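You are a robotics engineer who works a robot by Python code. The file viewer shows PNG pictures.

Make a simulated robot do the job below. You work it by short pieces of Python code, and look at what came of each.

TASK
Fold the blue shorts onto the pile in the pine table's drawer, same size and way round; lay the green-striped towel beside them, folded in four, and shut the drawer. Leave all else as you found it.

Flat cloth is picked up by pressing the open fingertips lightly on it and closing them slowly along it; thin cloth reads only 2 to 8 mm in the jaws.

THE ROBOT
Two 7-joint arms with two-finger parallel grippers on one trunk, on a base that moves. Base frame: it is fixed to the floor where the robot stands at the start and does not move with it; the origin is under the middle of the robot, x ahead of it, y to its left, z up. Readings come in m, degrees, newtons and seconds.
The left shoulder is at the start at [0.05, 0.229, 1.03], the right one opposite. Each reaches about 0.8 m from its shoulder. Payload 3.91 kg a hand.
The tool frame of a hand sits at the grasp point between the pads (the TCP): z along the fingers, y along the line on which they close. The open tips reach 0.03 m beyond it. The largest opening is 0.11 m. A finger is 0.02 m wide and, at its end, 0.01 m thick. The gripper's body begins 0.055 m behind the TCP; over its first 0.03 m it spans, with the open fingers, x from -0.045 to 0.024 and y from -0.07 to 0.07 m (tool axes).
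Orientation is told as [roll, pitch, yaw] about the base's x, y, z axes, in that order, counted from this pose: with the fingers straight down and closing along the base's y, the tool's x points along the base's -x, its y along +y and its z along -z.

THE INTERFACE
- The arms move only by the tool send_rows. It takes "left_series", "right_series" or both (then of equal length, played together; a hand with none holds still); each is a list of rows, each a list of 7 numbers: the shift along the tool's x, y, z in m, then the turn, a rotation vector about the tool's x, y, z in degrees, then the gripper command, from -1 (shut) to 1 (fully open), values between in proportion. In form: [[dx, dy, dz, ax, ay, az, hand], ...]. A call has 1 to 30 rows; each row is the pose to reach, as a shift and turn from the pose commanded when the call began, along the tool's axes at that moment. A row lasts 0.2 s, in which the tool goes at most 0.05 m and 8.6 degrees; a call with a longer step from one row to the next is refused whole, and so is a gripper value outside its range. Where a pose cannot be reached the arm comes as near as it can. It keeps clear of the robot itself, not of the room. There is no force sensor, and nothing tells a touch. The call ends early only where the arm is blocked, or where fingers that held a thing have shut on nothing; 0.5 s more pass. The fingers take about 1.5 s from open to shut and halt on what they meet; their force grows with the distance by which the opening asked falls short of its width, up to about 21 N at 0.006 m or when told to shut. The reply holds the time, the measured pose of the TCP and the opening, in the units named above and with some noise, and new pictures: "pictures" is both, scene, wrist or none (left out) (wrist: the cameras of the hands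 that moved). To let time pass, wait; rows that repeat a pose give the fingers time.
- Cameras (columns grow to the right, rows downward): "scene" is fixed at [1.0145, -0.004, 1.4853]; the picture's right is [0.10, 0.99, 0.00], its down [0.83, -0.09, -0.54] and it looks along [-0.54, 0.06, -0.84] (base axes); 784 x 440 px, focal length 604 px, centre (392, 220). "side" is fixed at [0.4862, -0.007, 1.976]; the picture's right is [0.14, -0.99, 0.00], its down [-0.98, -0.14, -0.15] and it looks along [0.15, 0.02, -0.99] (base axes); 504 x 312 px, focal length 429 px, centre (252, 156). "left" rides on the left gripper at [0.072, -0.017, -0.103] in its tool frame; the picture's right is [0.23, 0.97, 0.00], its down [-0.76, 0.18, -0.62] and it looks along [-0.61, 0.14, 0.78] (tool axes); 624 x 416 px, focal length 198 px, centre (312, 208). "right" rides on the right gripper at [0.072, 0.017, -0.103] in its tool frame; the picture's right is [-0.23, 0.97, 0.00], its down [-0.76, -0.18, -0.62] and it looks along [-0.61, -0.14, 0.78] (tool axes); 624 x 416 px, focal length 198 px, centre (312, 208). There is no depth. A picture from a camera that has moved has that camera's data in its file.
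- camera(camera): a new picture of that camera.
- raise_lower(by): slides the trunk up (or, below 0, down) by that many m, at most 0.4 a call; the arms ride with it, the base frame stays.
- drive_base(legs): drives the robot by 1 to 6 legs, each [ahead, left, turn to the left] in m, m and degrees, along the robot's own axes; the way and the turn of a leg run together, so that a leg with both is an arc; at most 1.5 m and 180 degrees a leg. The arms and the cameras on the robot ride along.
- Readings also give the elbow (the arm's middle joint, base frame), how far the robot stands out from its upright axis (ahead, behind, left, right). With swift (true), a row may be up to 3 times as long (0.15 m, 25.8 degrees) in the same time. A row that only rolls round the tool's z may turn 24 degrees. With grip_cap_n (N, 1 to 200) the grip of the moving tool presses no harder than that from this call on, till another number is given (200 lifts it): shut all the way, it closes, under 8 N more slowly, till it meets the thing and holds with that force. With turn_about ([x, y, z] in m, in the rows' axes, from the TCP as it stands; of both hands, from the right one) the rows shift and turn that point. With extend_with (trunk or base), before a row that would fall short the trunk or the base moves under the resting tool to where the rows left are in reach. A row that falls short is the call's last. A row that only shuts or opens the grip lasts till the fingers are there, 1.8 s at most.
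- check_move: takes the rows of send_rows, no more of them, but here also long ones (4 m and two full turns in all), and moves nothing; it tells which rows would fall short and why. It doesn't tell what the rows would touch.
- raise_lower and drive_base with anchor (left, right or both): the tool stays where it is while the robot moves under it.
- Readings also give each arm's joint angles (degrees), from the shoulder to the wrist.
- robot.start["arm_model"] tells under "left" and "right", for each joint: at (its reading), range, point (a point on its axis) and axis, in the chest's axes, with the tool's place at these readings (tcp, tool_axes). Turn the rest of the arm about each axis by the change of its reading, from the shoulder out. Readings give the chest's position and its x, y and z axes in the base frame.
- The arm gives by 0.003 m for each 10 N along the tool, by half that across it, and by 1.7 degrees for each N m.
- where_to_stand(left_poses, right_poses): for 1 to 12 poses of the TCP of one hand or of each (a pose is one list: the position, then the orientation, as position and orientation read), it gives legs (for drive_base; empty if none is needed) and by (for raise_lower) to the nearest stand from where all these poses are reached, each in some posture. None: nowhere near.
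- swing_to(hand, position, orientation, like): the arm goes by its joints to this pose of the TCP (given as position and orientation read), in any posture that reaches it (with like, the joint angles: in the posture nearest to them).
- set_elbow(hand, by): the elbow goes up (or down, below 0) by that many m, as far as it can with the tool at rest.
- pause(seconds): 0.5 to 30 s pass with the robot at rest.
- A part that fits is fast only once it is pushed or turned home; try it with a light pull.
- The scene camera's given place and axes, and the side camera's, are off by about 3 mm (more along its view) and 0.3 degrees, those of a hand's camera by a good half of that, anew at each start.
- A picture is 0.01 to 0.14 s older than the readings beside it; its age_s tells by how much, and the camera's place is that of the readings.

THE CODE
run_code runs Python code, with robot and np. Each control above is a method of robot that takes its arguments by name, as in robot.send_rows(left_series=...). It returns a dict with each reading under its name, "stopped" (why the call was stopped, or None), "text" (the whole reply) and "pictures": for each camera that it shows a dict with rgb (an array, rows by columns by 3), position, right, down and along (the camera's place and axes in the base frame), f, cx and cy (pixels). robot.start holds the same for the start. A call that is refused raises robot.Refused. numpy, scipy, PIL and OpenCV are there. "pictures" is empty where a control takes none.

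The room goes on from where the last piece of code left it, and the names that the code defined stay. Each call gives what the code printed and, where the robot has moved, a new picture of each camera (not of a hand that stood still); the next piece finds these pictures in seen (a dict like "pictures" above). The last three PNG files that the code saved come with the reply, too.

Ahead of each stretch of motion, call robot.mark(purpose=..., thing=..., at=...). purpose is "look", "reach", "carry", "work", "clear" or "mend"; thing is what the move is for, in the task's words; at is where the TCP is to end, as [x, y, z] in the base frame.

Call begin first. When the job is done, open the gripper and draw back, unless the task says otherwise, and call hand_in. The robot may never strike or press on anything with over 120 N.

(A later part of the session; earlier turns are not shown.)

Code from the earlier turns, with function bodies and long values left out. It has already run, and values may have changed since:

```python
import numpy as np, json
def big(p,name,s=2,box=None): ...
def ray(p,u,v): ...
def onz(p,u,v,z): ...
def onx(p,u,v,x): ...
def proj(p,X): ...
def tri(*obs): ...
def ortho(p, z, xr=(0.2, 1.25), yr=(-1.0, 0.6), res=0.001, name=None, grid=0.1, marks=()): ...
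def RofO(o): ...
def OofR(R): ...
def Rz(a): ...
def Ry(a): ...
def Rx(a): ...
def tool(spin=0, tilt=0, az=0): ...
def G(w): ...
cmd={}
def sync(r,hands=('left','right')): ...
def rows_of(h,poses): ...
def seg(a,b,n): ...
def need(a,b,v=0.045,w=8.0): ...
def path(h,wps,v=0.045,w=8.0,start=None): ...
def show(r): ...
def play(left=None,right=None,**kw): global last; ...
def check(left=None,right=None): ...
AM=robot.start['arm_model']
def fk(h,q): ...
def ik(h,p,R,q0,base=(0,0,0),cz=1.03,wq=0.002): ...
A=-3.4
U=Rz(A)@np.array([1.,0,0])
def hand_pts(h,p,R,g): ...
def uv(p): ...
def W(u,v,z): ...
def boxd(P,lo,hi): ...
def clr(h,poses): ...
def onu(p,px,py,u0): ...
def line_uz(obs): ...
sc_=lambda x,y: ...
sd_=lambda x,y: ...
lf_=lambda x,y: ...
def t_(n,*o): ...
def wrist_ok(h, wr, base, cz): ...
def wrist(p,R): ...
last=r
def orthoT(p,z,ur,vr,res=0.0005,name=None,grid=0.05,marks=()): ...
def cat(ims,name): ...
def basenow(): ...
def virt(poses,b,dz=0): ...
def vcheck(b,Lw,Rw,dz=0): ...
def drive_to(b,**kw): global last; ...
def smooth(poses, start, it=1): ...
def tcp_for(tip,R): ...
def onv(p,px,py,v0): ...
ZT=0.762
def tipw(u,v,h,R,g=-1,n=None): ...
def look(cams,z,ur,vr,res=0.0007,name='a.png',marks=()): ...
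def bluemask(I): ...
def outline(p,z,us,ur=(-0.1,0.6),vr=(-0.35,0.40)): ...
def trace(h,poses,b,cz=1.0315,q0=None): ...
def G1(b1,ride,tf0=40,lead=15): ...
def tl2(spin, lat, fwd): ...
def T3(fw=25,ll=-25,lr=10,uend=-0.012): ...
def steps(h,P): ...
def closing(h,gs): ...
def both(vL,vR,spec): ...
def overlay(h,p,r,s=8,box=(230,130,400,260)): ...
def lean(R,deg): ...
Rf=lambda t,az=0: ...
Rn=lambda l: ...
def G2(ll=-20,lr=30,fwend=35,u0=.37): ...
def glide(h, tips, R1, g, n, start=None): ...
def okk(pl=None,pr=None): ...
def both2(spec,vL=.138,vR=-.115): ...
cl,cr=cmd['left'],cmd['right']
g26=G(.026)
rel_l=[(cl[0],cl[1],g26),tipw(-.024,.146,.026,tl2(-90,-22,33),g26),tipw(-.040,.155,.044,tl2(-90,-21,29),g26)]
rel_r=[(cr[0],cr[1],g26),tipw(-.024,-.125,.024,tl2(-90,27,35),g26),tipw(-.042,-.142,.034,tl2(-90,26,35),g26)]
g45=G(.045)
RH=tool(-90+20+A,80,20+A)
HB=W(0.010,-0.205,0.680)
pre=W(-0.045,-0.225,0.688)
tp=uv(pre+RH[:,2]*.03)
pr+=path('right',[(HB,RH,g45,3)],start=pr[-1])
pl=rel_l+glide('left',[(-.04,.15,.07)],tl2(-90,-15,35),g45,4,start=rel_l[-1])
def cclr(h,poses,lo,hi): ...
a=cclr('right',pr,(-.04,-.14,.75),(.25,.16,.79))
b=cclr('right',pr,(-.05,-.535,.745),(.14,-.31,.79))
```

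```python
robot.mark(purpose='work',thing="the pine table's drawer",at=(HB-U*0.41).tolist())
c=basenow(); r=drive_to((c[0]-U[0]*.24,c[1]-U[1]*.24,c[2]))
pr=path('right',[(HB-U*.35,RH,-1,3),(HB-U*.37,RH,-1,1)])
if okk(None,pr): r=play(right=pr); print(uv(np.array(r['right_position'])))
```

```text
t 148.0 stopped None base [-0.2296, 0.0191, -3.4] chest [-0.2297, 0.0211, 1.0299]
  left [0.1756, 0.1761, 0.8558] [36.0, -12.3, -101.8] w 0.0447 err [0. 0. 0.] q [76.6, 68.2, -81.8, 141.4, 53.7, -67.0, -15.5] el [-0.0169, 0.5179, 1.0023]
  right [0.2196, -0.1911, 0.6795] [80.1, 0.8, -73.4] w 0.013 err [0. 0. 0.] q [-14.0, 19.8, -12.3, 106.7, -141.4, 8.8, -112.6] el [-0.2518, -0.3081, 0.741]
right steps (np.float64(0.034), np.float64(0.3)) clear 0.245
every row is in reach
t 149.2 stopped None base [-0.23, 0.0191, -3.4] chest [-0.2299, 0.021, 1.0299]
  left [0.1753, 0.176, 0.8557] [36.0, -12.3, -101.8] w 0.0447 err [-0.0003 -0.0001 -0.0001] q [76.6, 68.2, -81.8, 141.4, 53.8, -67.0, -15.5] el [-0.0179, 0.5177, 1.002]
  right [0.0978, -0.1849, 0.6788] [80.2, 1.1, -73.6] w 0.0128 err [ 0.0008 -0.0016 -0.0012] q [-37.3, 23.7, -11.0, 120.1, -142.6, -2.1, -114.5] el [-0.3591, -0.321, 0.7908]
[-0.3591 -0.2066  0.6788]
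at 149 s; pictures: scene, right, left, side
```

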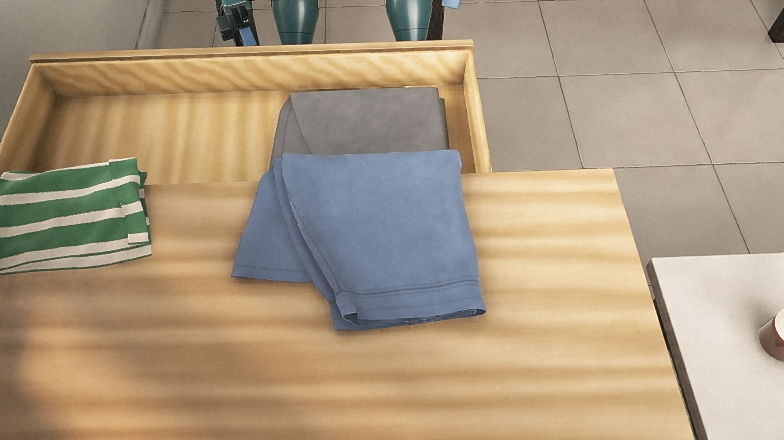

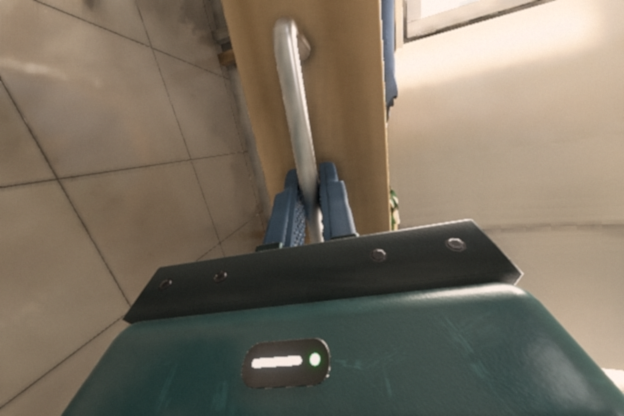

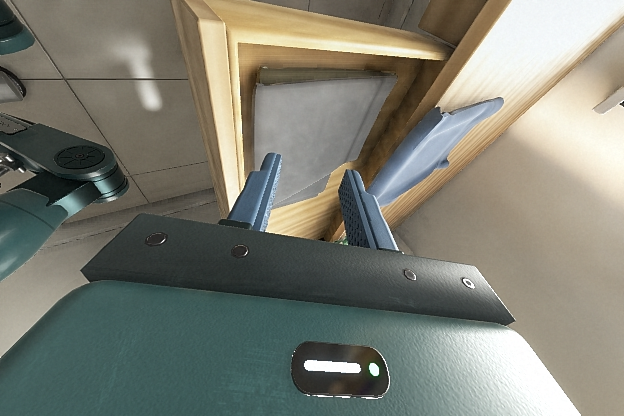

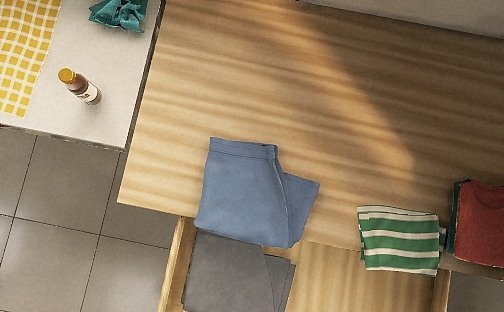

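```python
LF2=seen['left']; big(LF2,'a.png',4,(160,0,520,260)); orthoT(LF2,0.645,(-0.35,0.15),(-0.3,0.25),res=0.0006,name='b.png')
```

```text
at 149 s; pictures: a.png, b.png
```

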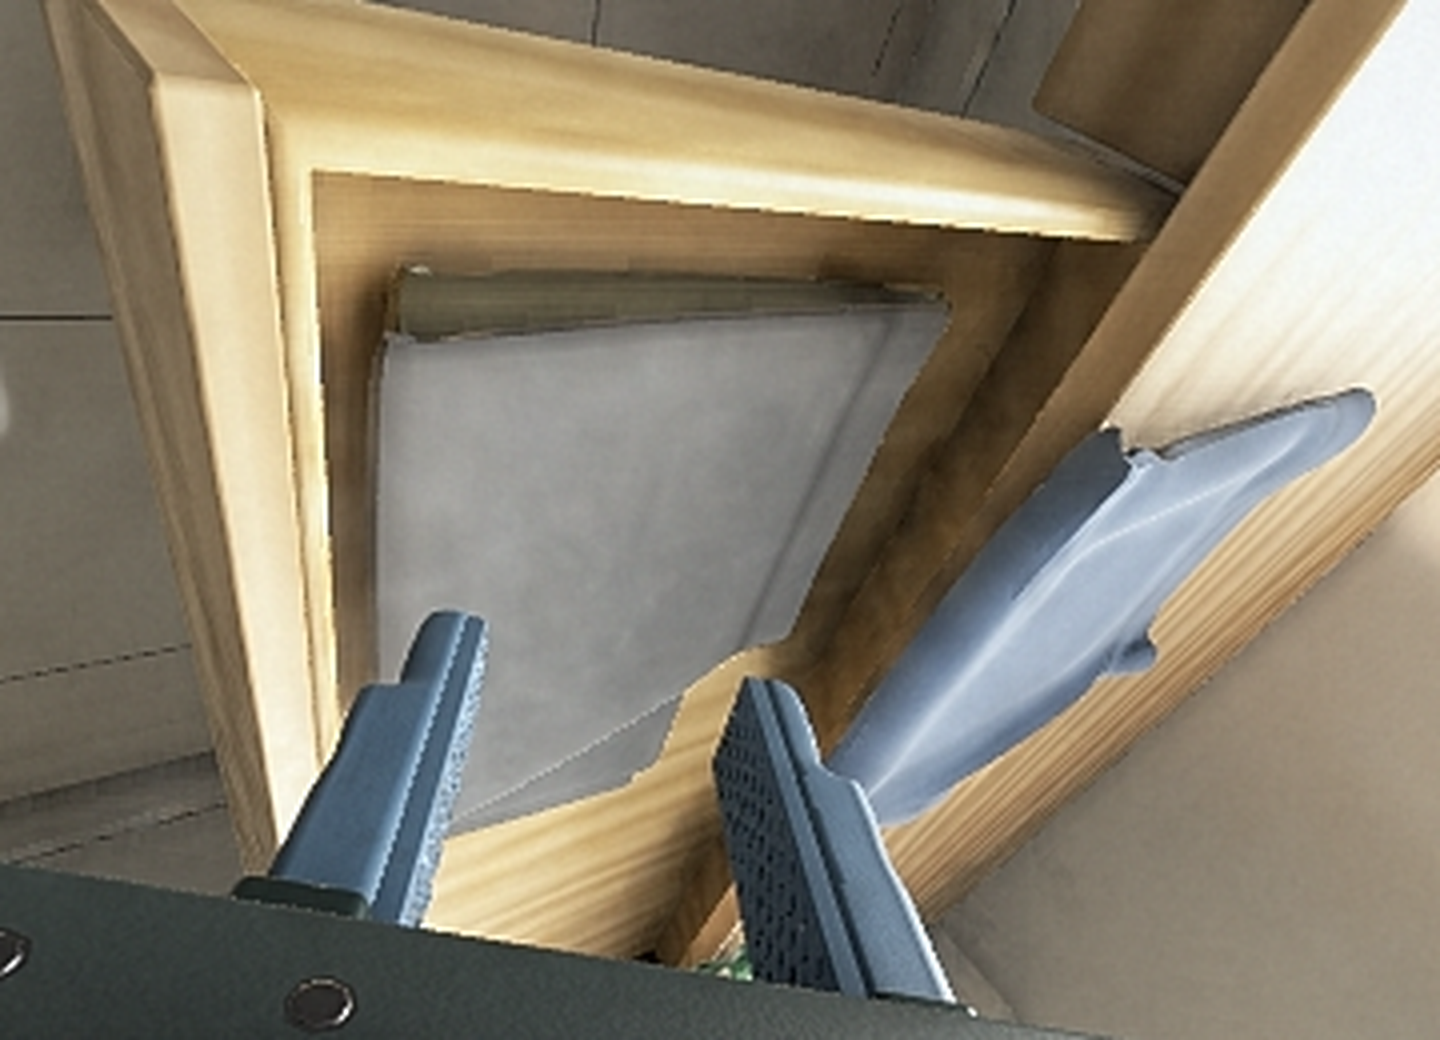

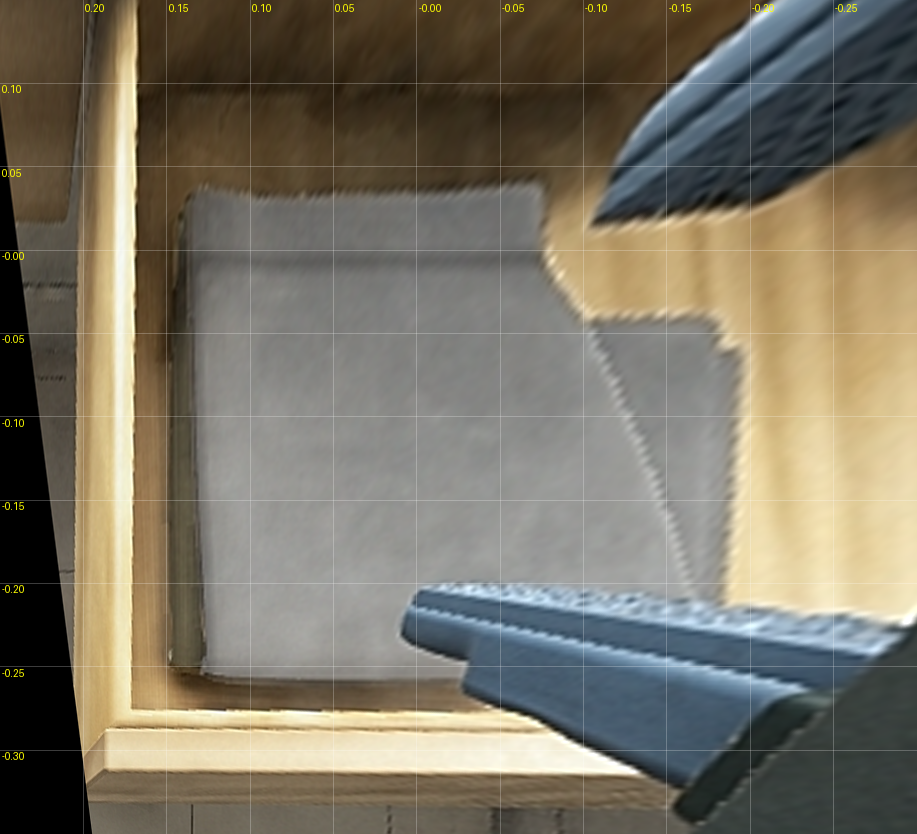

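```python
P={c:robot.camera(camera=c)['pictures'][c] for c in ['scene','side','left','right']}
big(P['scene'],'a.png',1.7); big(P['left'],'b.png',2); cat([big(P['side'],'x.png',1.6),big(P['right'],'x.png',1.2)],'c.png')
```

```text
at 149 s; pictures: b.png, x.png, c.png
```

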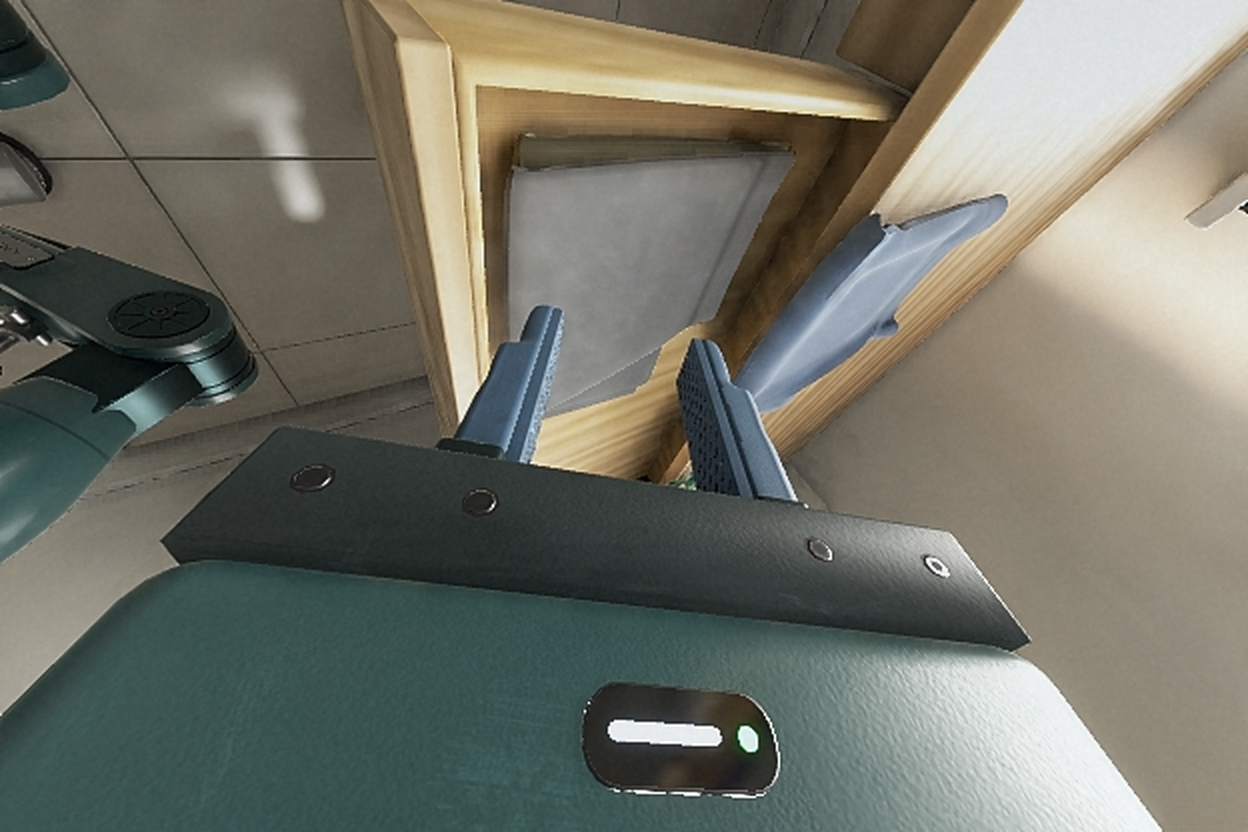

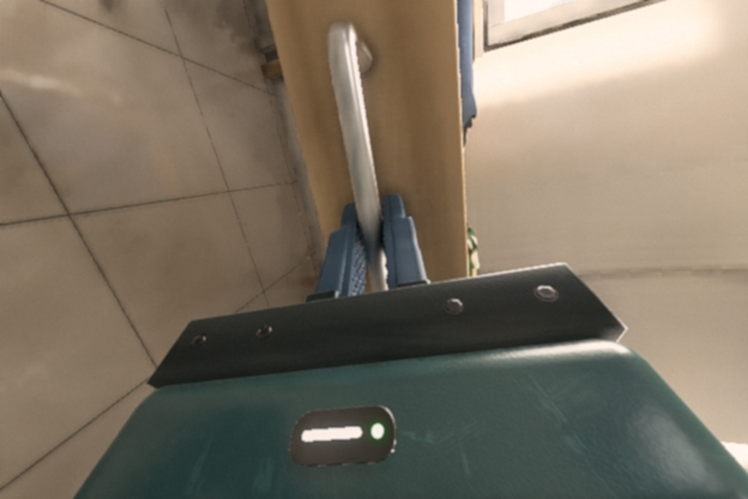

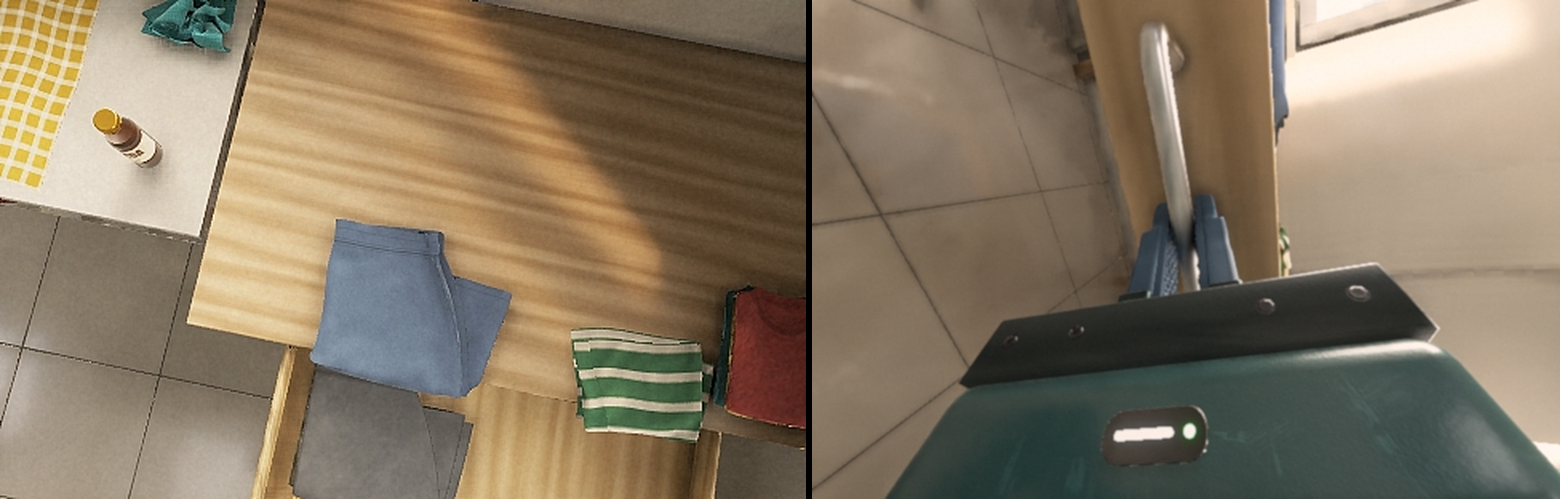

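View a.png

```text
The path a.png is not an absolute path, it should start with `/`. Maybe you meant /a.png?
```

```python
import os; print(os.getcwd())
big(P['scene'],'a.png',1.7)
cat([orthoT(P['scene'],0.68,(-.4,.1),(-.62,.3),res=0.001)],'b.png')
cat([orthoT(P['side'],0.775,(-.15,.3),(-.62,.3),res=0.001)],'c.png')
```

```text
/workdir/runs/start0
at 149 s; pictures: a.png, b.png, c.png
```

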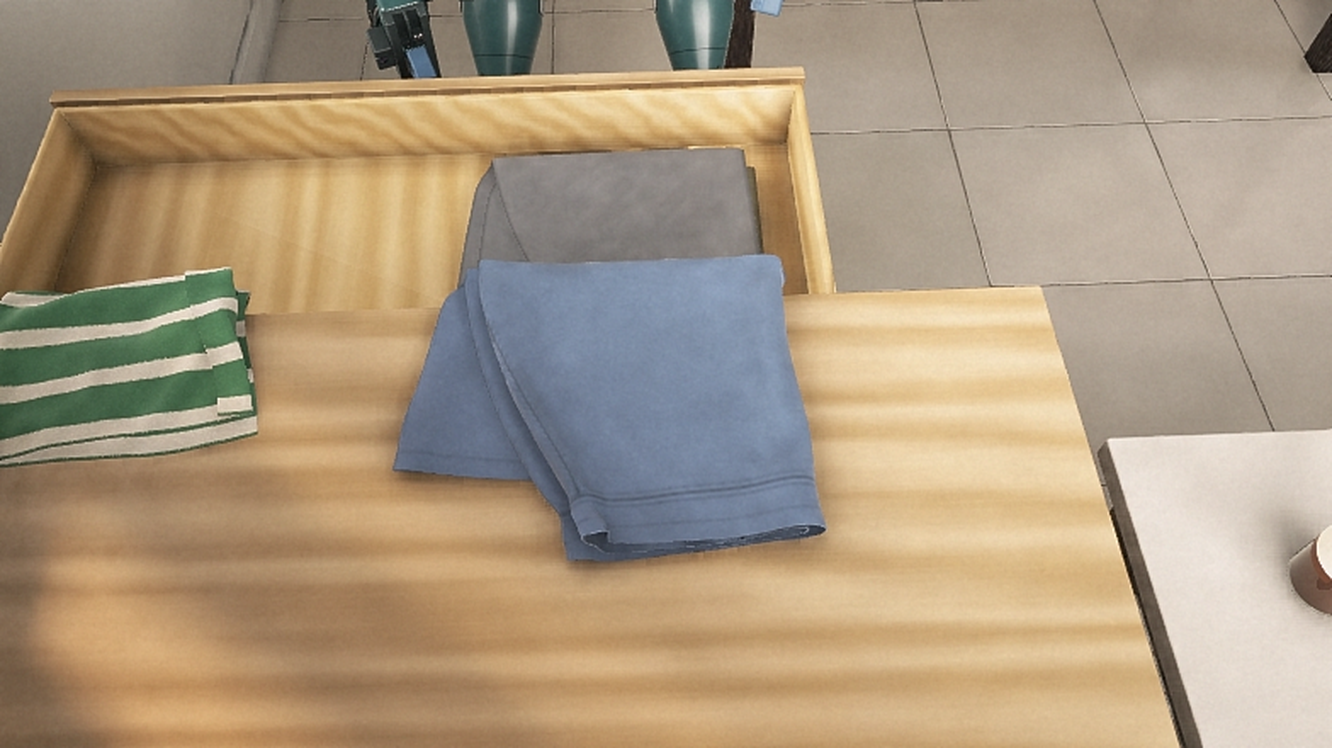

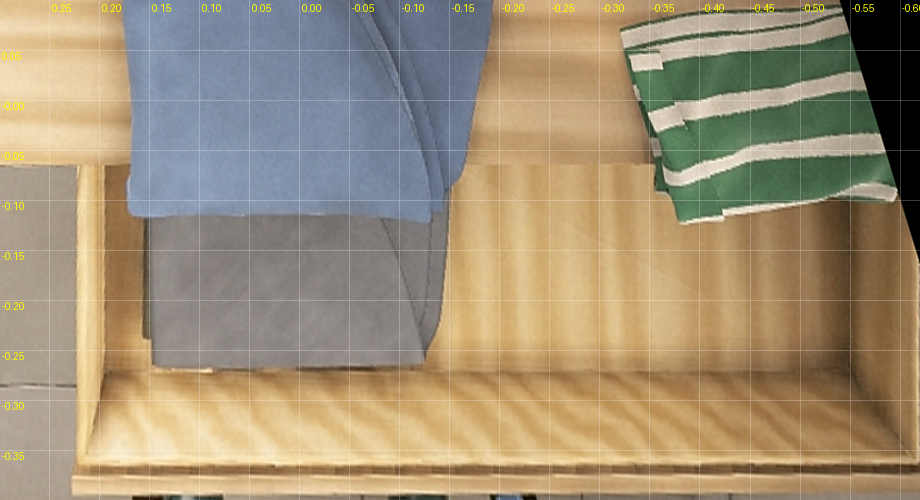

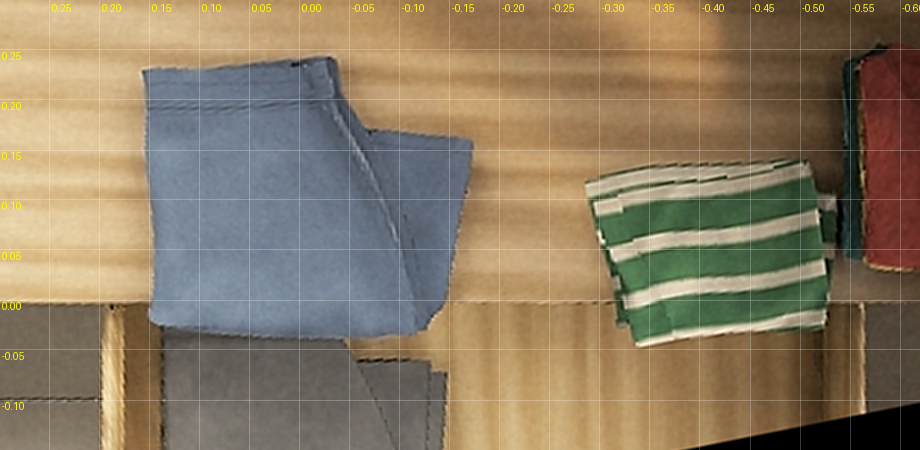

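```python
S,L,D=P['scene'],P['left'],P['side']
t_('panel outer top',(S,803/1.7,67/1.7),(L,398/2,37/2))
t_('panel inner top',(S,804/1.7,79/1.7),(L,449/2,44/2))
t_('inner corner top',(S,786/1.7,91/1.7),(L,476/2,86/2))
t_('pile FL',(S,744/1.7,149/1.7),(L,513/2,168/2))
t_('pile FR',(S,493/1.7,157/1.7),(L,548/2,415/2))
t_('blue FL',(S,779/1.7,255/1.7),(L,876/2,214/2),(D,311/1.6,361/1.6))
print(AM['left']['range'],AM['right']['range'])
def chain(h,poses,b,cz=1.03,q0=None):
    q=np.array(q0 if q0 is not None else last[h+'_joint angles']);out=[]
    for p in poses:
        q,e,er,el=ik(h,p[0],p[1],q,base=b,cz=cz);out.append((q.round(0),round(e,3),round(er,1),el.round(2)))
    return out
for bx in(-0.23,-0.28,-0.31):
    b=(bx,0.019+(-0.23-bx)*0.059,-3.4);print(b)
    for h,v,lat in(('left',.11,-10),('right',-.085,10)):
        ps=[tipw(-.06,v,.03,tl2(-90,lat,60)),tipw(-.004,v,.005,tl2(-90,lat,62)),tipw(-.13,v,-.02,tl2(-90,lat,50)),tipw(-.265,v,-.055,tl2(-90,lat,35)),tipw(-.29,v,.0,tl2(-90,lat,25))]
        for o in chain(h,ps,b): print('  ',h,o)
```

```text
panel outer top [0.153  0.2315 0.7369] uvz [-0.3287  0.2124  0.7369] [0.0015, 0.0015]
panel inner top [0.1689 0.2299 0.7343] uvz [-0.3127  0.2117  0.7343] [0.0017, 0.0017]
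inner corner top [0.1779 0.2128 0.7259] uvz [-0.3027  0.1952  0.7259] [0.0016, 0.0016]
pile FL [0.2101 0.1625 0.679 ] uvz [-0.2676  0.1469  0.679 ] [0.0018, 0.0018]
pile FR [ 0.2256 -0.0992  0.6953] uvz [-0.2366 -0.1134  0.6953] [0.0114, 0.0114]
blue FL [0.4496 0.153  0.7772] uvz [-0.0279  0.1516  0.7772] [0.0062, 0.0039, 0.0063]
[[-66.0, 170.0], [-23.0, 147.0], [-147.0, 147.0], [2.0, 144.0], [-164.0, 164.0], [-115.0, 115.0], [-172.0, 172.0]] [[-66.0, 170.0], [-23.0, 147.0], [-147.0, 147.0], [2.0, 144.0], [-164.0, 164.0], [-115.0, 115.0], [-172.0, 172.0]]
(-0.23, 0.019, -3.4)
   left (array([ 68.,  41., -85.,  99.,  16., -50., -12.]), np.float64(0.0), np.float64(0.0), array([0.08, 0.42, 0.94]))
   left (array([ 67.,  34., -85.,  83.,  13., -40., -13.]), np.float64(0.0), np.float64(0.0), array([0.09, 0.38, 0.93]))
   left (array([ 65.,  45., -88., 109.,  20., -56., -10.]), np.float64(0.0), np.float64(0.0), array([0.06, 0.43, 0.93]))
   left (array([ 62.,  51., -91., 128.,  27., -68.,  -5.]), np.float64(0.0), np.float64(0.0), array([0.03, 0.46, 0.93]))
   left (array([ 70.,  52., -85., 133.,  51., -76., -10.]), np.float64(0.0), np.float64(0.0), array([0.04, 0.47, 0.96]))
   right (array([  92.,   26., -116.,   95., -162.,   51.,   15.]), np.float64(0.0), np.float64(0.2), array([ 0.09, -0.35,  1.03]))
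   right (array([  97.,   13., -133.,   78., -162.,   38.,   31.]), np.float64(0.001), np.float64(1.2), array([ 0.11, -0.29,  1.05]))
   right (array([ 102.,   19., -135.,  105., -157.,   50.,   34.]), np.float64(0.0), np.float64(0.0), array([ 0.09, -0.32,  1.08]))
   right (array([ 103.,   21., -135.,  124., -149.,   56.,   38.]), np.float64(0.0), np.float64(0.0), array([ 0.09, -0.33,  1.08]))
   right (array([ 115.,   24., -131.,  128., -123.,   50.,   25.]), np.float64(0.0), np.float64(0.0), array([ 0.07, -0.34,  1.14]))
(-0.28, 0.02195, -3.4)
   left (array([ 71.,  35., -85.,  86.,  20., -44., -17.]), np.float64(0.0), np.float64(0.0), array([0.04, 0.39, 0.94]))
   left (array([ 70.,  26., -86.,  67.,  20., -32., -19.]), np.float64(0.0), np.float64(0.0), array([0.06, 0.35, 0.93]))
   left (array([ 68.,  40., -88.,  97.,  26., -50., -15.]), np.float64(0.0), np.float64(0.0), array([0.03, 0.42, 0.94]))
   left (array([ 66.,  48., -91., 118.,  33., -63., -10.]), np.float64(0.0), np.float64(0.0), array([-0.  ,  0.45,  0.94]))
   left (array([ 74.,  49., -86., 122.,  55., -72., -16.]), np.float64(0.0), np.float64(0.0), array([0.01, 0.46, 0.97]))
   right (array([  71.,   25.,  -86.,   82., -162.,   49.,  -13.]), np.float64(0.0), np.float64(0.1), array([ 0.02, -0.34,  0.94]))
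   right (array([  75.,   17.,  -95.,   62., -162.,   35.,   -8.]), np.float64(0.0), np.float64(0.0), array([ 0.04, -0.3 ,  0.95]))
   right (array([  75.,   29.,  -97.,   93., -155.,   54.,   -5.]), np.float64(0.0), np.float64(0.0), array([ 0.02, -0.36,  0.95]))
   right (array([  73.,   35.,  -99.,  114., -147.,   67.,    1.]), np.float64(0.0), np.float64(0.0), array([ 0.  , -0.38,  0.95]))
   right (array([  80.,   36.,  -93.,  118., -125.,   73.,   -5.]), np.float64(0.0), np.float64(0.0), array([ 0.  , -0.39,  0.98]))
(-0.31, 0.023719999999999998, -3.4)
   left (array([ 72.,  31., -85.,  77.,  24., -39., -20.]), np.float64(0.0), np.float64(0.0), array([0.02, 0.38, 0.95]))
   left (array([ 72.,  21., -87.,  55.,  26., -27., -24.]), np.float64(0.0), np.float64(0.0), array([0.04, 0.32, 0.94]))
   left (array([ 70.,  37., -89.,  90.,  29., -46., -18.]), np.float64(0.0), np.float64(0.0), array([0.01, 0.4 , 0.94]))
   left (array([ 68.,  46., -92., 112.,  37., -60., -13.]), np.float64(0.0), np.float64(0.0), array([-0.02,  0.44,  0.94]))
   left (array([ 76.,  47., -87., 116.,  58., -69., -19.]), np.float64(0.0), np.float64(0.0), array([-0.01,  0.45,  0.98]))
   right (array([  65.,   20.,  -73.,   73., -162.,   47.,  -27.]), np.float64(0.0), np.float64(0.0), array([-0.01, -0.31,  0.91]))
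   right (array([  67.,   10.,  -74.,   49., -161.,   32.,  -30.]), np.float64(0.0), np.float64(0.0), array([ 0.01, -0.26,  0.91]))
   right (array([  61.,   25.,  -76.,   86., -157.,   56.,  -24.]), np.float64(0.0), np.float64(0.0), array([-0.03, -0.34,  0.89]))
   right (array([  56.,   33.,  -78.,  108., -149.,   72.,  -17.]), np.float64(0.0), np.float64(0.0), array([-0.05, -0.37,  0.88]))
   right (array([  63.,   32.,  -72.,  111., -131.,   83.,  -19.]), np.float64(0.0), np.float64(0.0), array([-0.04, -0.37,  0.91]))
at 149 s; pictures: none, as the robot has not moved
```

```python
tgt=HB-0.395*U
pr=path('right',[(tgt,RH,-1,4)])
if okk(None,pr):
    robot.mark(purpose='work',thing='drawer',at=[float(x) for x in tgt])
    r=play(right=pr)
    P={c:robot.camera(camera=c)['pictures'][c] for c in ['scene','side','left','right']}
    cat([orthoT(P['scene'],0.68,(-.42,.1),(-.62,.3),res=0.001)],'a.png')
    big(P['left'],'b.png',2)
    cat([orthoT(P['side'],0.68,(-.25,.1),(-.62,.3),res=0.001)],'c.png')
```

```text
right steps (np.float64(0.006), np.float64(0.0)) clear 0.338
every row is in reach
t 150.5 stopped None base [-0.2299, 0.0192, -3.4] chest [-0.2288, 0.0209, 1.03]
  left [0.1759, 0.1763, 0.8551] [35.9, -12.3, -101.8] w 0.0447 err [ 0.0003  0.0002 -0.0007] q [76.6, 68.1, -81.8, 141.4, 53.8, -67.0, -15.5] el [-0.0179, 0.5177, 1.002]
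  right [0.0804, -0.1829, 0.68] [80.5, 0.9, -73.7] w 0.013 err [ 0.0084 -0.0011  0.    ] q [-40.8, 24.4, -11.2, 121.5, -143.1, -4.8, -115.0] el [-0.373, -0.324, 0.802]
at 150 s; pictures: scene, right, side, a.png, b.png, c.png
```

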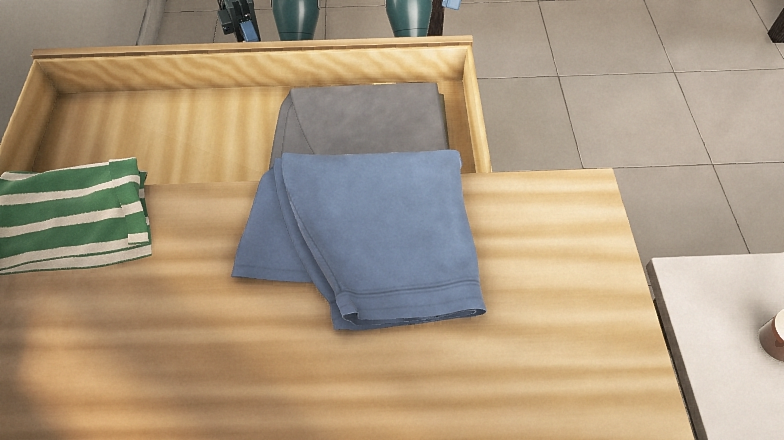

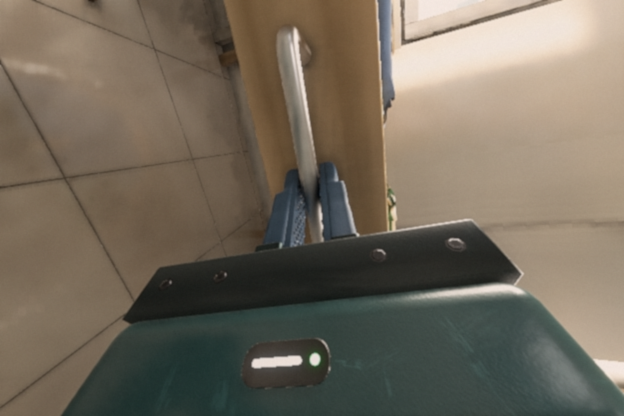

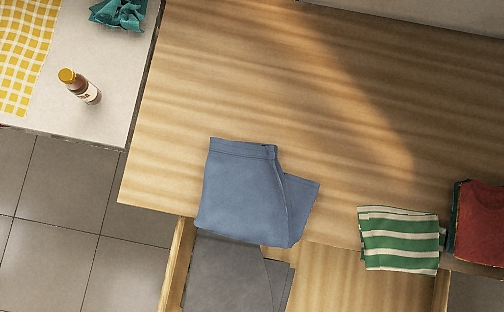

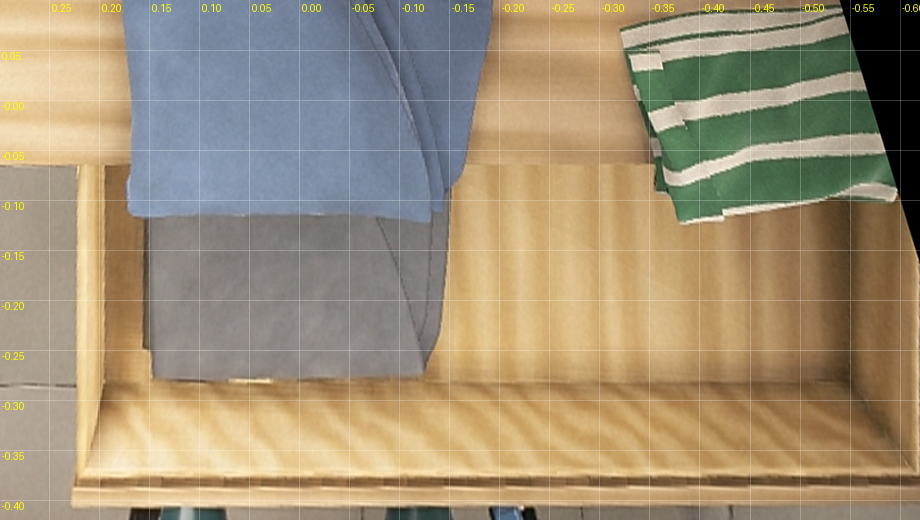

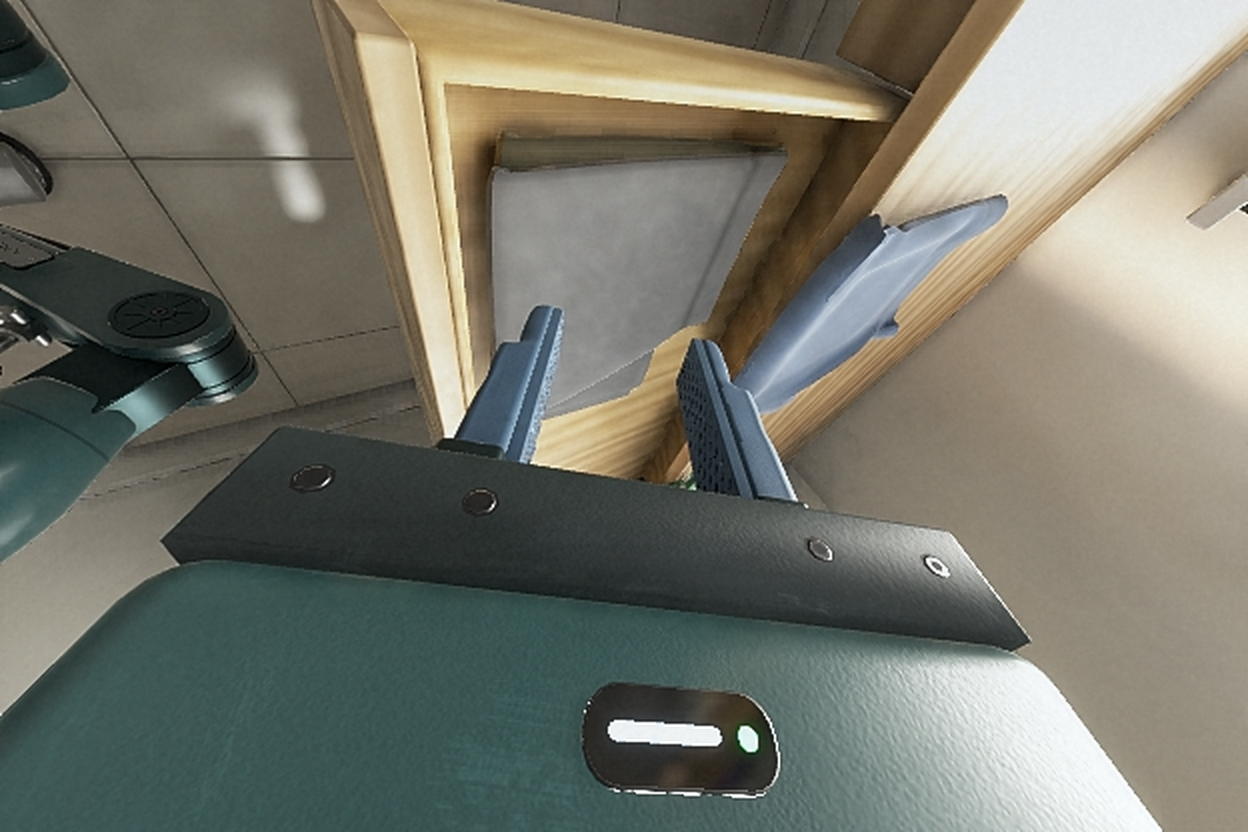

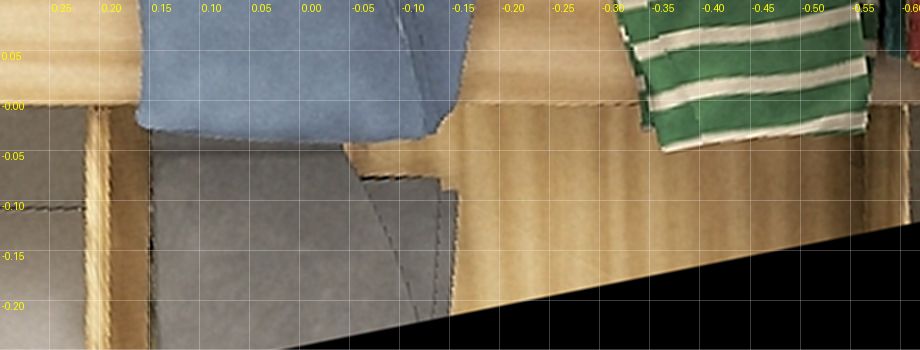

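```python
PD=0.381
b2=(-0.29,0.0227,-3.4)
FRONT=((0.04-PD,-.60,.60),(0.068-PD,.215,.737))
sh=-0.06*U
def rid(h,g): return [cmd[h][0]+sh,cmd[h][1],g]
for lat in(15,20,25,30):
    sR=rid('right',G(.045))
    Rp=tl2(-90,lat,62)
    w=[(sR[0]+np.array([-.005,0,.04]),sR[1],G(.045),1),(W(-.43,-.19,.79),tl2(-90,lat+3,72),G(.045)),(W(-.33,-.16,.83),tl2(-90,lat,64),G(.045)),tipw(-.06,-.085,.03,Rp,G(.045)),tipw(-.004,-.085,.005,Rp,G(.045)),tipw(-.13,-.088,-.02,tl2(-90,lat,52)),tipw(-.25,-.088,-.06,tl2(-90,lat,35)),tipw(-.29,-.088,.0,tl2(-90,lat,28))]
    pr=path('right',w,start=sR)
    print(lat,len(pr),cclr('right',pr,*FRONT))
    idx=np.unique(np.linspace(0,len(pr)-1,30).round().astype(int))
    vcheck(b2,None,[pr[i] for i in idx])
```

```text
15 22 [ 0.073  0.071  0.069  0.045  0.038  0.05   0.048  0.041  0.05   0.065  0.082  0.108  0.126  0.148  0.109  0.074  0.047  0.024 -0.001  0.003  0.016  0.024]
(-0.29, 0.0227, -3.4) right hand would fall short: row 3, 4, 5, 6, 7, 8, 9, 10, 11, 12, 13, 14, 15, 16, 17, 18, 19, 20, 21, 22 (row 3: joint 4 at its end (1 is at the shoulder); short by 0.014 m and 2.0 degrees; another posture of the arm reaches the last pose; with extend_with the robot looks for a place from which the rows are in reach)
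20 22 [ 0.073  0.071  0.07   0.045  0.038  0.05   0.044  0.038  0.05   0.065  0.082  0.109  0.127  0.149  0.111  0.075  0.047  0.024 -0.001 -0.002  0.016  0.023]
(-0.29, 0.0227, -3.4) right hand would fall short: row 3, 4, 6, 7, 8, 9, 10, 11, 12, 13, 14, 15, 16, 17, 18, 19, 20, 21, 22 (row 3: joint 4 at its end (1 is at the shoulder); short by 0.011 m and 1.0 degrees; another posture of the arm reaches the last pose; with extend_with the robot looks for a place from which the rows are in reach)
25 22 [ 0.073  0.071  0.07   0.045  0.038  0.05   0.04   0.036  0.05   0.065  0.082  0.11   0.129  0.152  0.112  0.076  0.047  0.023 -0.003 -0.     0.016  0.023]
(-0.29, 0.0227, -3.4) every row is in reach
30 23 [ 0.073  0.07   0.071  0.07   0.046  0.038  0.05   0.037  0.035  0.05   0.066  0.083  0.112  0.132  0.155  0.115  0.078  0.047  0.023 -0.003 -0.004  0.015
  0.023]
(-0.29, 0.0227, -3.4) every row is in reach
at 150 s; pictures: scene, side
```

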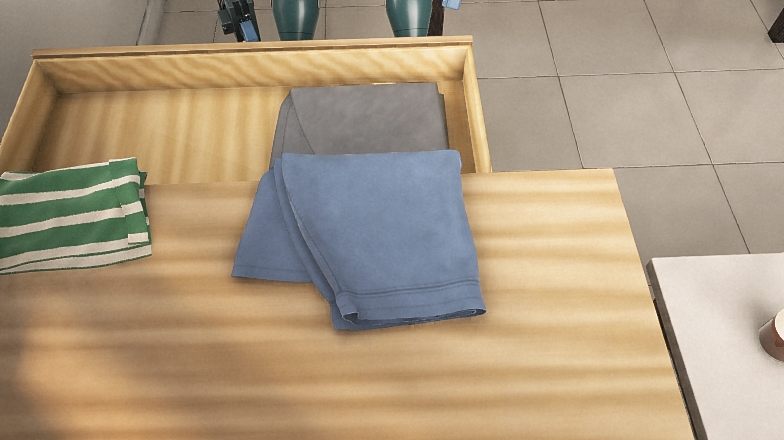

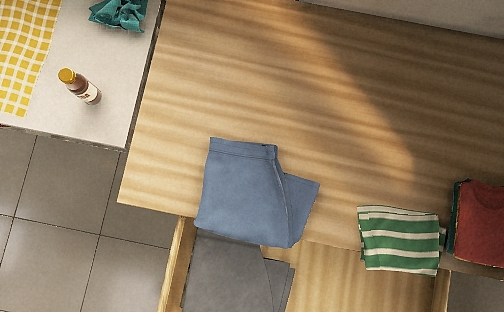

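```python
robot.mark(purpose='clear',thing='drawer',at=[float(x) for x in cmd['right'][0]+0.008*U+sh])
r=play(right=[(cmd['right'][0]+0.008*U,RH,G(.045))]+[(cmd['right'][0]+0.008*U,RH,G(.045))]*0)
print(r['right_width'])
```

```text
t 151.3 stopped None base [-0.23, 0.0192, -3.4] chest [-0.23, 0.0212, 1.03]
  left [0.1749, 0.1763, 0.8553] [36.0, -12.3, -101.8] w 0.0447 err [-0.0007  0.0002 -0.0005] q [76.5, 68.1, -81.8, 141.3, 53.7, -67.0, -15.5] el [-0.0179, 0.5177, 1.002]
  right [0.0795, -0.1818, 0.6802] [80.1, -0.1, -73.2] w 0.0449 err [-0.0005  0.0005  0.0002] q [-40.8, 24.3, -11.2, 121.7, -143.5, -4.1, -115.6] el [-0.373, -0.324, 0.802]
0.0449
at 151 s; pictures: scene, right, side
```

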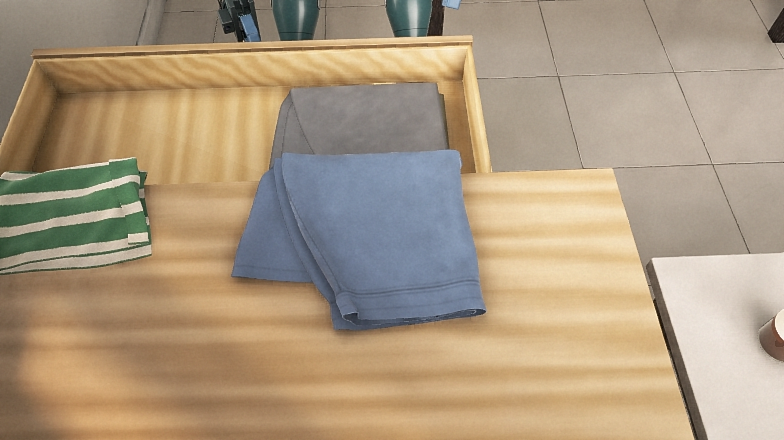

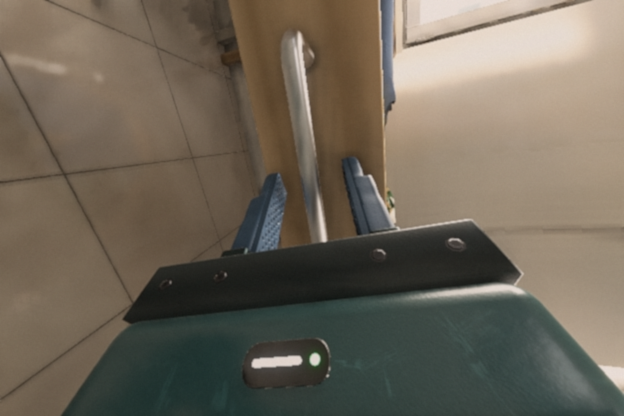

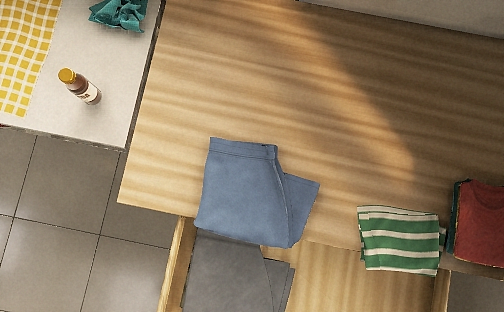

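```python
S=robot.camera(camera='scene')['pictures']['scene']
big(S,'a.png',4,(180,0,500,110))
print(onz(S,436,36,0),onz(S,778,42,0))
print({k:v for k,v in robot.start.items() if k not in('pictures','text','arm_model')})
big(robot.start['pictures']['scene'],'b.png',1.6)
Lp=robot.camera(camera='left')['pictures']['left']; big(Lp,'c.png',2)
```

```text
[-0.7253  0.3371  0.    ] [-0.5661  1.565   0.    ]
{'stopped': None, 'time_s': 0.0, 'left_position': [0.5068, 0.2579, 0.9551], 'left_orientation': [-0.3, 0.0, -0.3], 'left_width': 0.11, 'left_joint angles': [109.5, 45.8, -98.0, 86.4, 103.4, -96.7, 40.3], 'left_elbow': [0.268, 0.437, 1.1049], 'right_position': [0.3776, -0.1777, 0.903], 'right_orientation': [0.4, -0.3, -0.1], 'right_width': 0.11, 'right_joint angles': [93.9, 50.0, -81.9, 120.7, -82.3, 97.7, -108.5], 'right_elbow': [0.2641, -0.454, 1.0479], 'trunk travel left (down, up)': [-0.25, 0.253], 'robot x, y, heading': [0.0012, -0.0011, 0.1], 'stands out': [0.56, 0.3, 0.5, 0.52], 'chest position': [-0.0, -0.0, 1.0303], 'chest axes': [[1.0, 0.0, 0.0], [0.0, 1.0, 0.0], [0.0, 0.0, 1.0]]}
at 151 s; pictures: a.png, b.png, c.png
```

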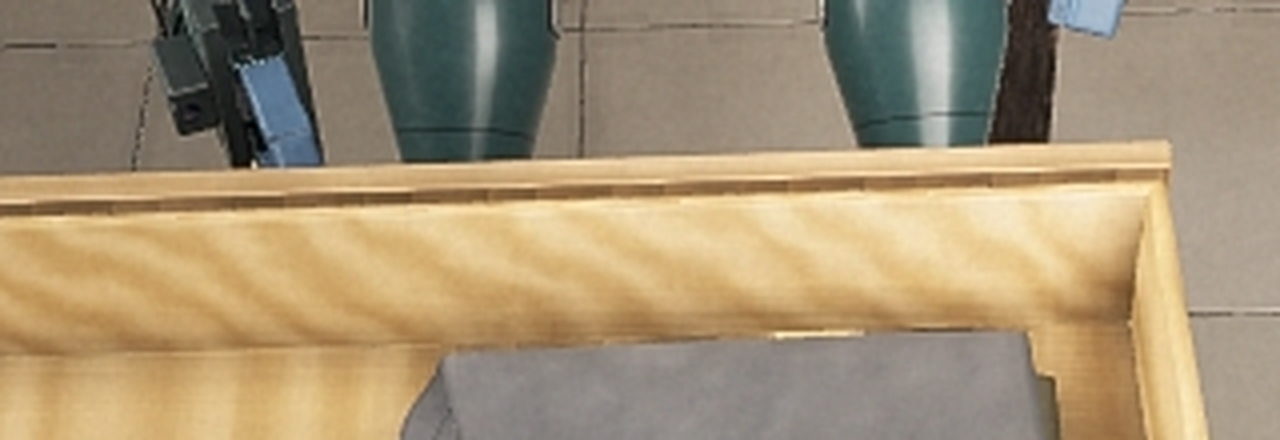

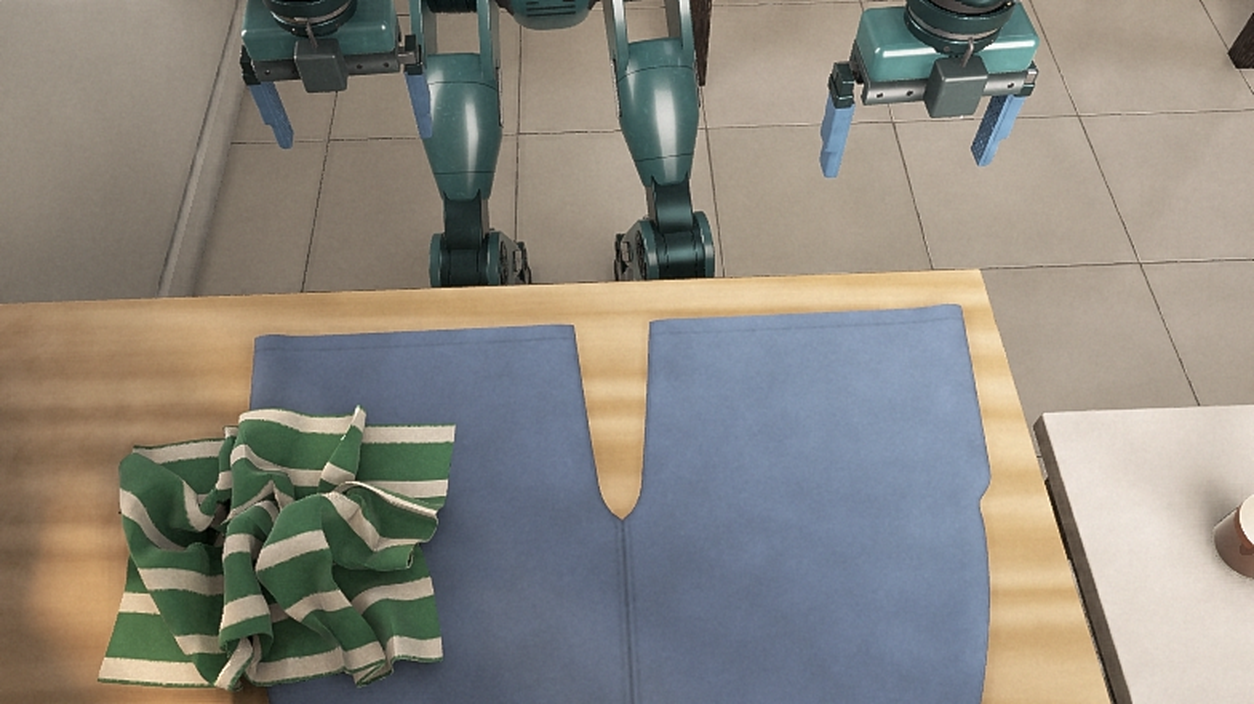

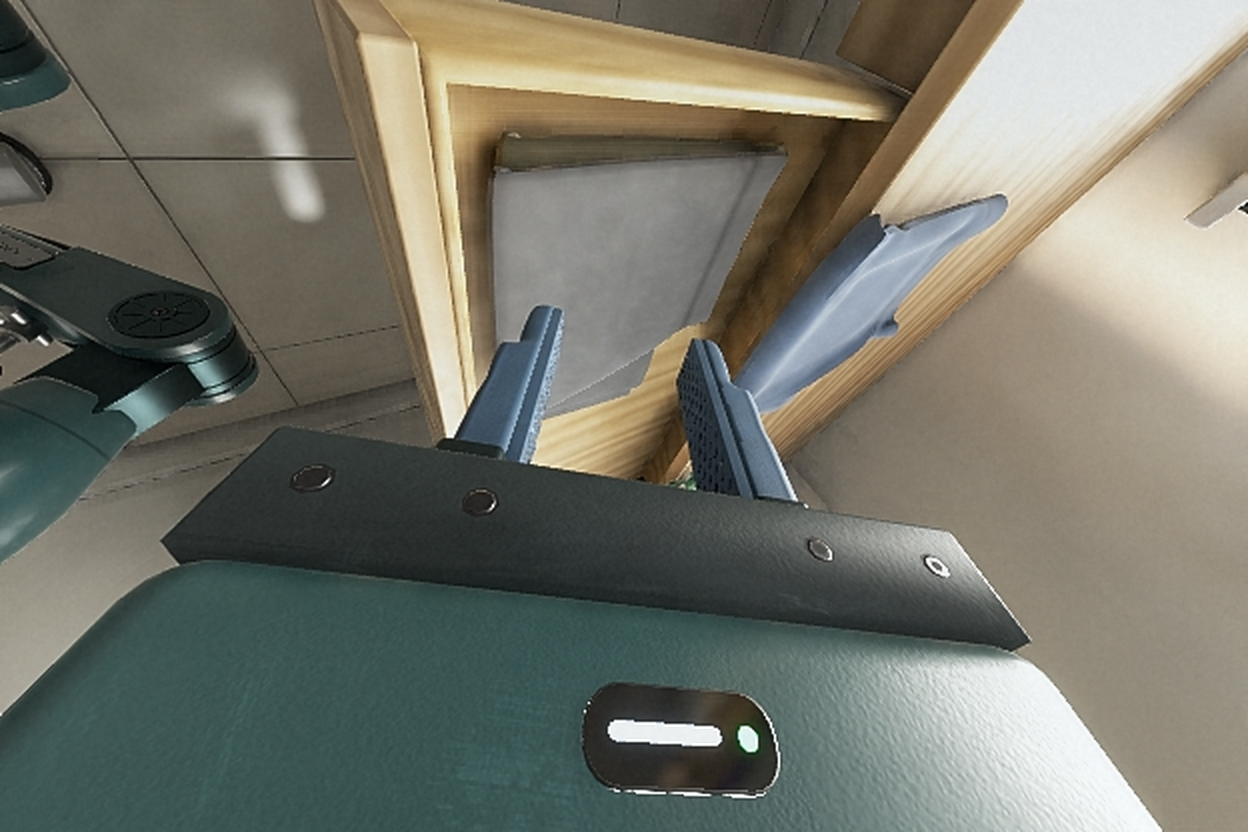

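```python
def transfer_paths(b,latR=25,latL=-15):
    c=basenow(); sh=np.array([b[0]-c[0],b[1]-c[1],0])
    sR=[cmd['right'][0]+sh,cmd['right'][1],G(.045)]; sL=[cmd['left'][0]+sh,cmd['left'][1],G(.045)]
    u0,v0,z0=uv(sR[0])
    Rp=tl2(-90,latR,62); Lq=tl2(-90,latL,62); g=G(.052)
    w=[(W(u0+.002,v0,z0+.042),sR[1],G(.045),1),(W(u0+.025,v0+.005,.795),tl2(-90,latR+3,74),G(.045),2),(W(-.33,v0+.03,.835),tl2(-90,latR,66),g,2),(W(-.22,-.15,.825),Rp,g,3),tipw(-.075,-.095,.012,Rp,g,3)]
    pr=smooth(path('right',w,start=sR),sR)
    pl=glide('left',[(-.2,.14,.06),(-.075,.115,.012)],Lq,g,len(pr),start=sL)
    pr2=path('right',[tipw(-.004,-.085,.005,Rp,G(.045)),tipw(-.13,-.088,-.02,tl2(-90,latR,52)),tipw(-.255,-.088,-.058,tl2(-90,latR,31)),tipw(-.29,-.088,.0,tl2(-90,latR,22))],start=pr[-1])
    pl2=path('left',[tipw(-.004,.11,.005,Lq,G(.045)),tipw(-.13,.11,-.02,tl2(-90,latL,52)),tipw(-.255,.11,-.058,tl2(-90,latL,31)),tipw(-.29,.11,.0,tl2(-90,latL,22))],start=pl[-1])
    return pl,pr,pl2,pr2
b2=(-0.287,-0.008,-3.4)
for latR in(20,25):
    pl,pr,pl2,pr2=transfer_paths(b2,latR)
    print(len(pr),len(pr2),len(pl2),cclr('right',pr+pr2,*FRONT),cclr('left',pl+pl2,*FRONT))
    vcheck(b2,pl+pl2,pr+pr2) if len(pl2)==len(pr2) else print('len')
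```

```text
11 10 10 [0.051 0.052 0.041 0.036 0.047 0.049 0.045 0.05  0.059 0.067 0.086 0.117 0.149 0.111 0.075 0.047 0.027 0.005 0.004 0.017 0.024] [ 0.072  0.071  0.08   0.091  0.086  0.086  0.089  0.09   0.088  0.083  0.083  0.112  0.144  0.106  0.072  0.047  0.025 -0.002  0.013  0.017  0.024]
(-0.287, -0.008, -3.4) right hand would fall short: row 6, 7, 8, 9, 10, 11, 12, 13, 14 (row 6: joint 5 at its end (1 is at the shoulder); short by 0.005 m and 0.0 degrees; another posture of the arm reaches the last pose; with extend_with the robot looks for a place from which the rows are in reach)
11 10 10 [ 0.051  0.052  0.041  0.036  0.047  0.046  0.043  0.051  0.059  0.067  0.088  0.119  0.152  0.112  0.076  0.047  0.026  0.003 -0.001  0.017  0.023] [ 0.072  0.071  0.08   0.091  0.086  0.086  0.089  0.09   0.088  0.083  0.083  0.112  0.144  0.106  0.072  0.047  0.025 -0.002  0.013  0.017  0.024]
(-0.287, -0.008, -3.4) every row is in reach
at 151 s; pictures: scene, side
```

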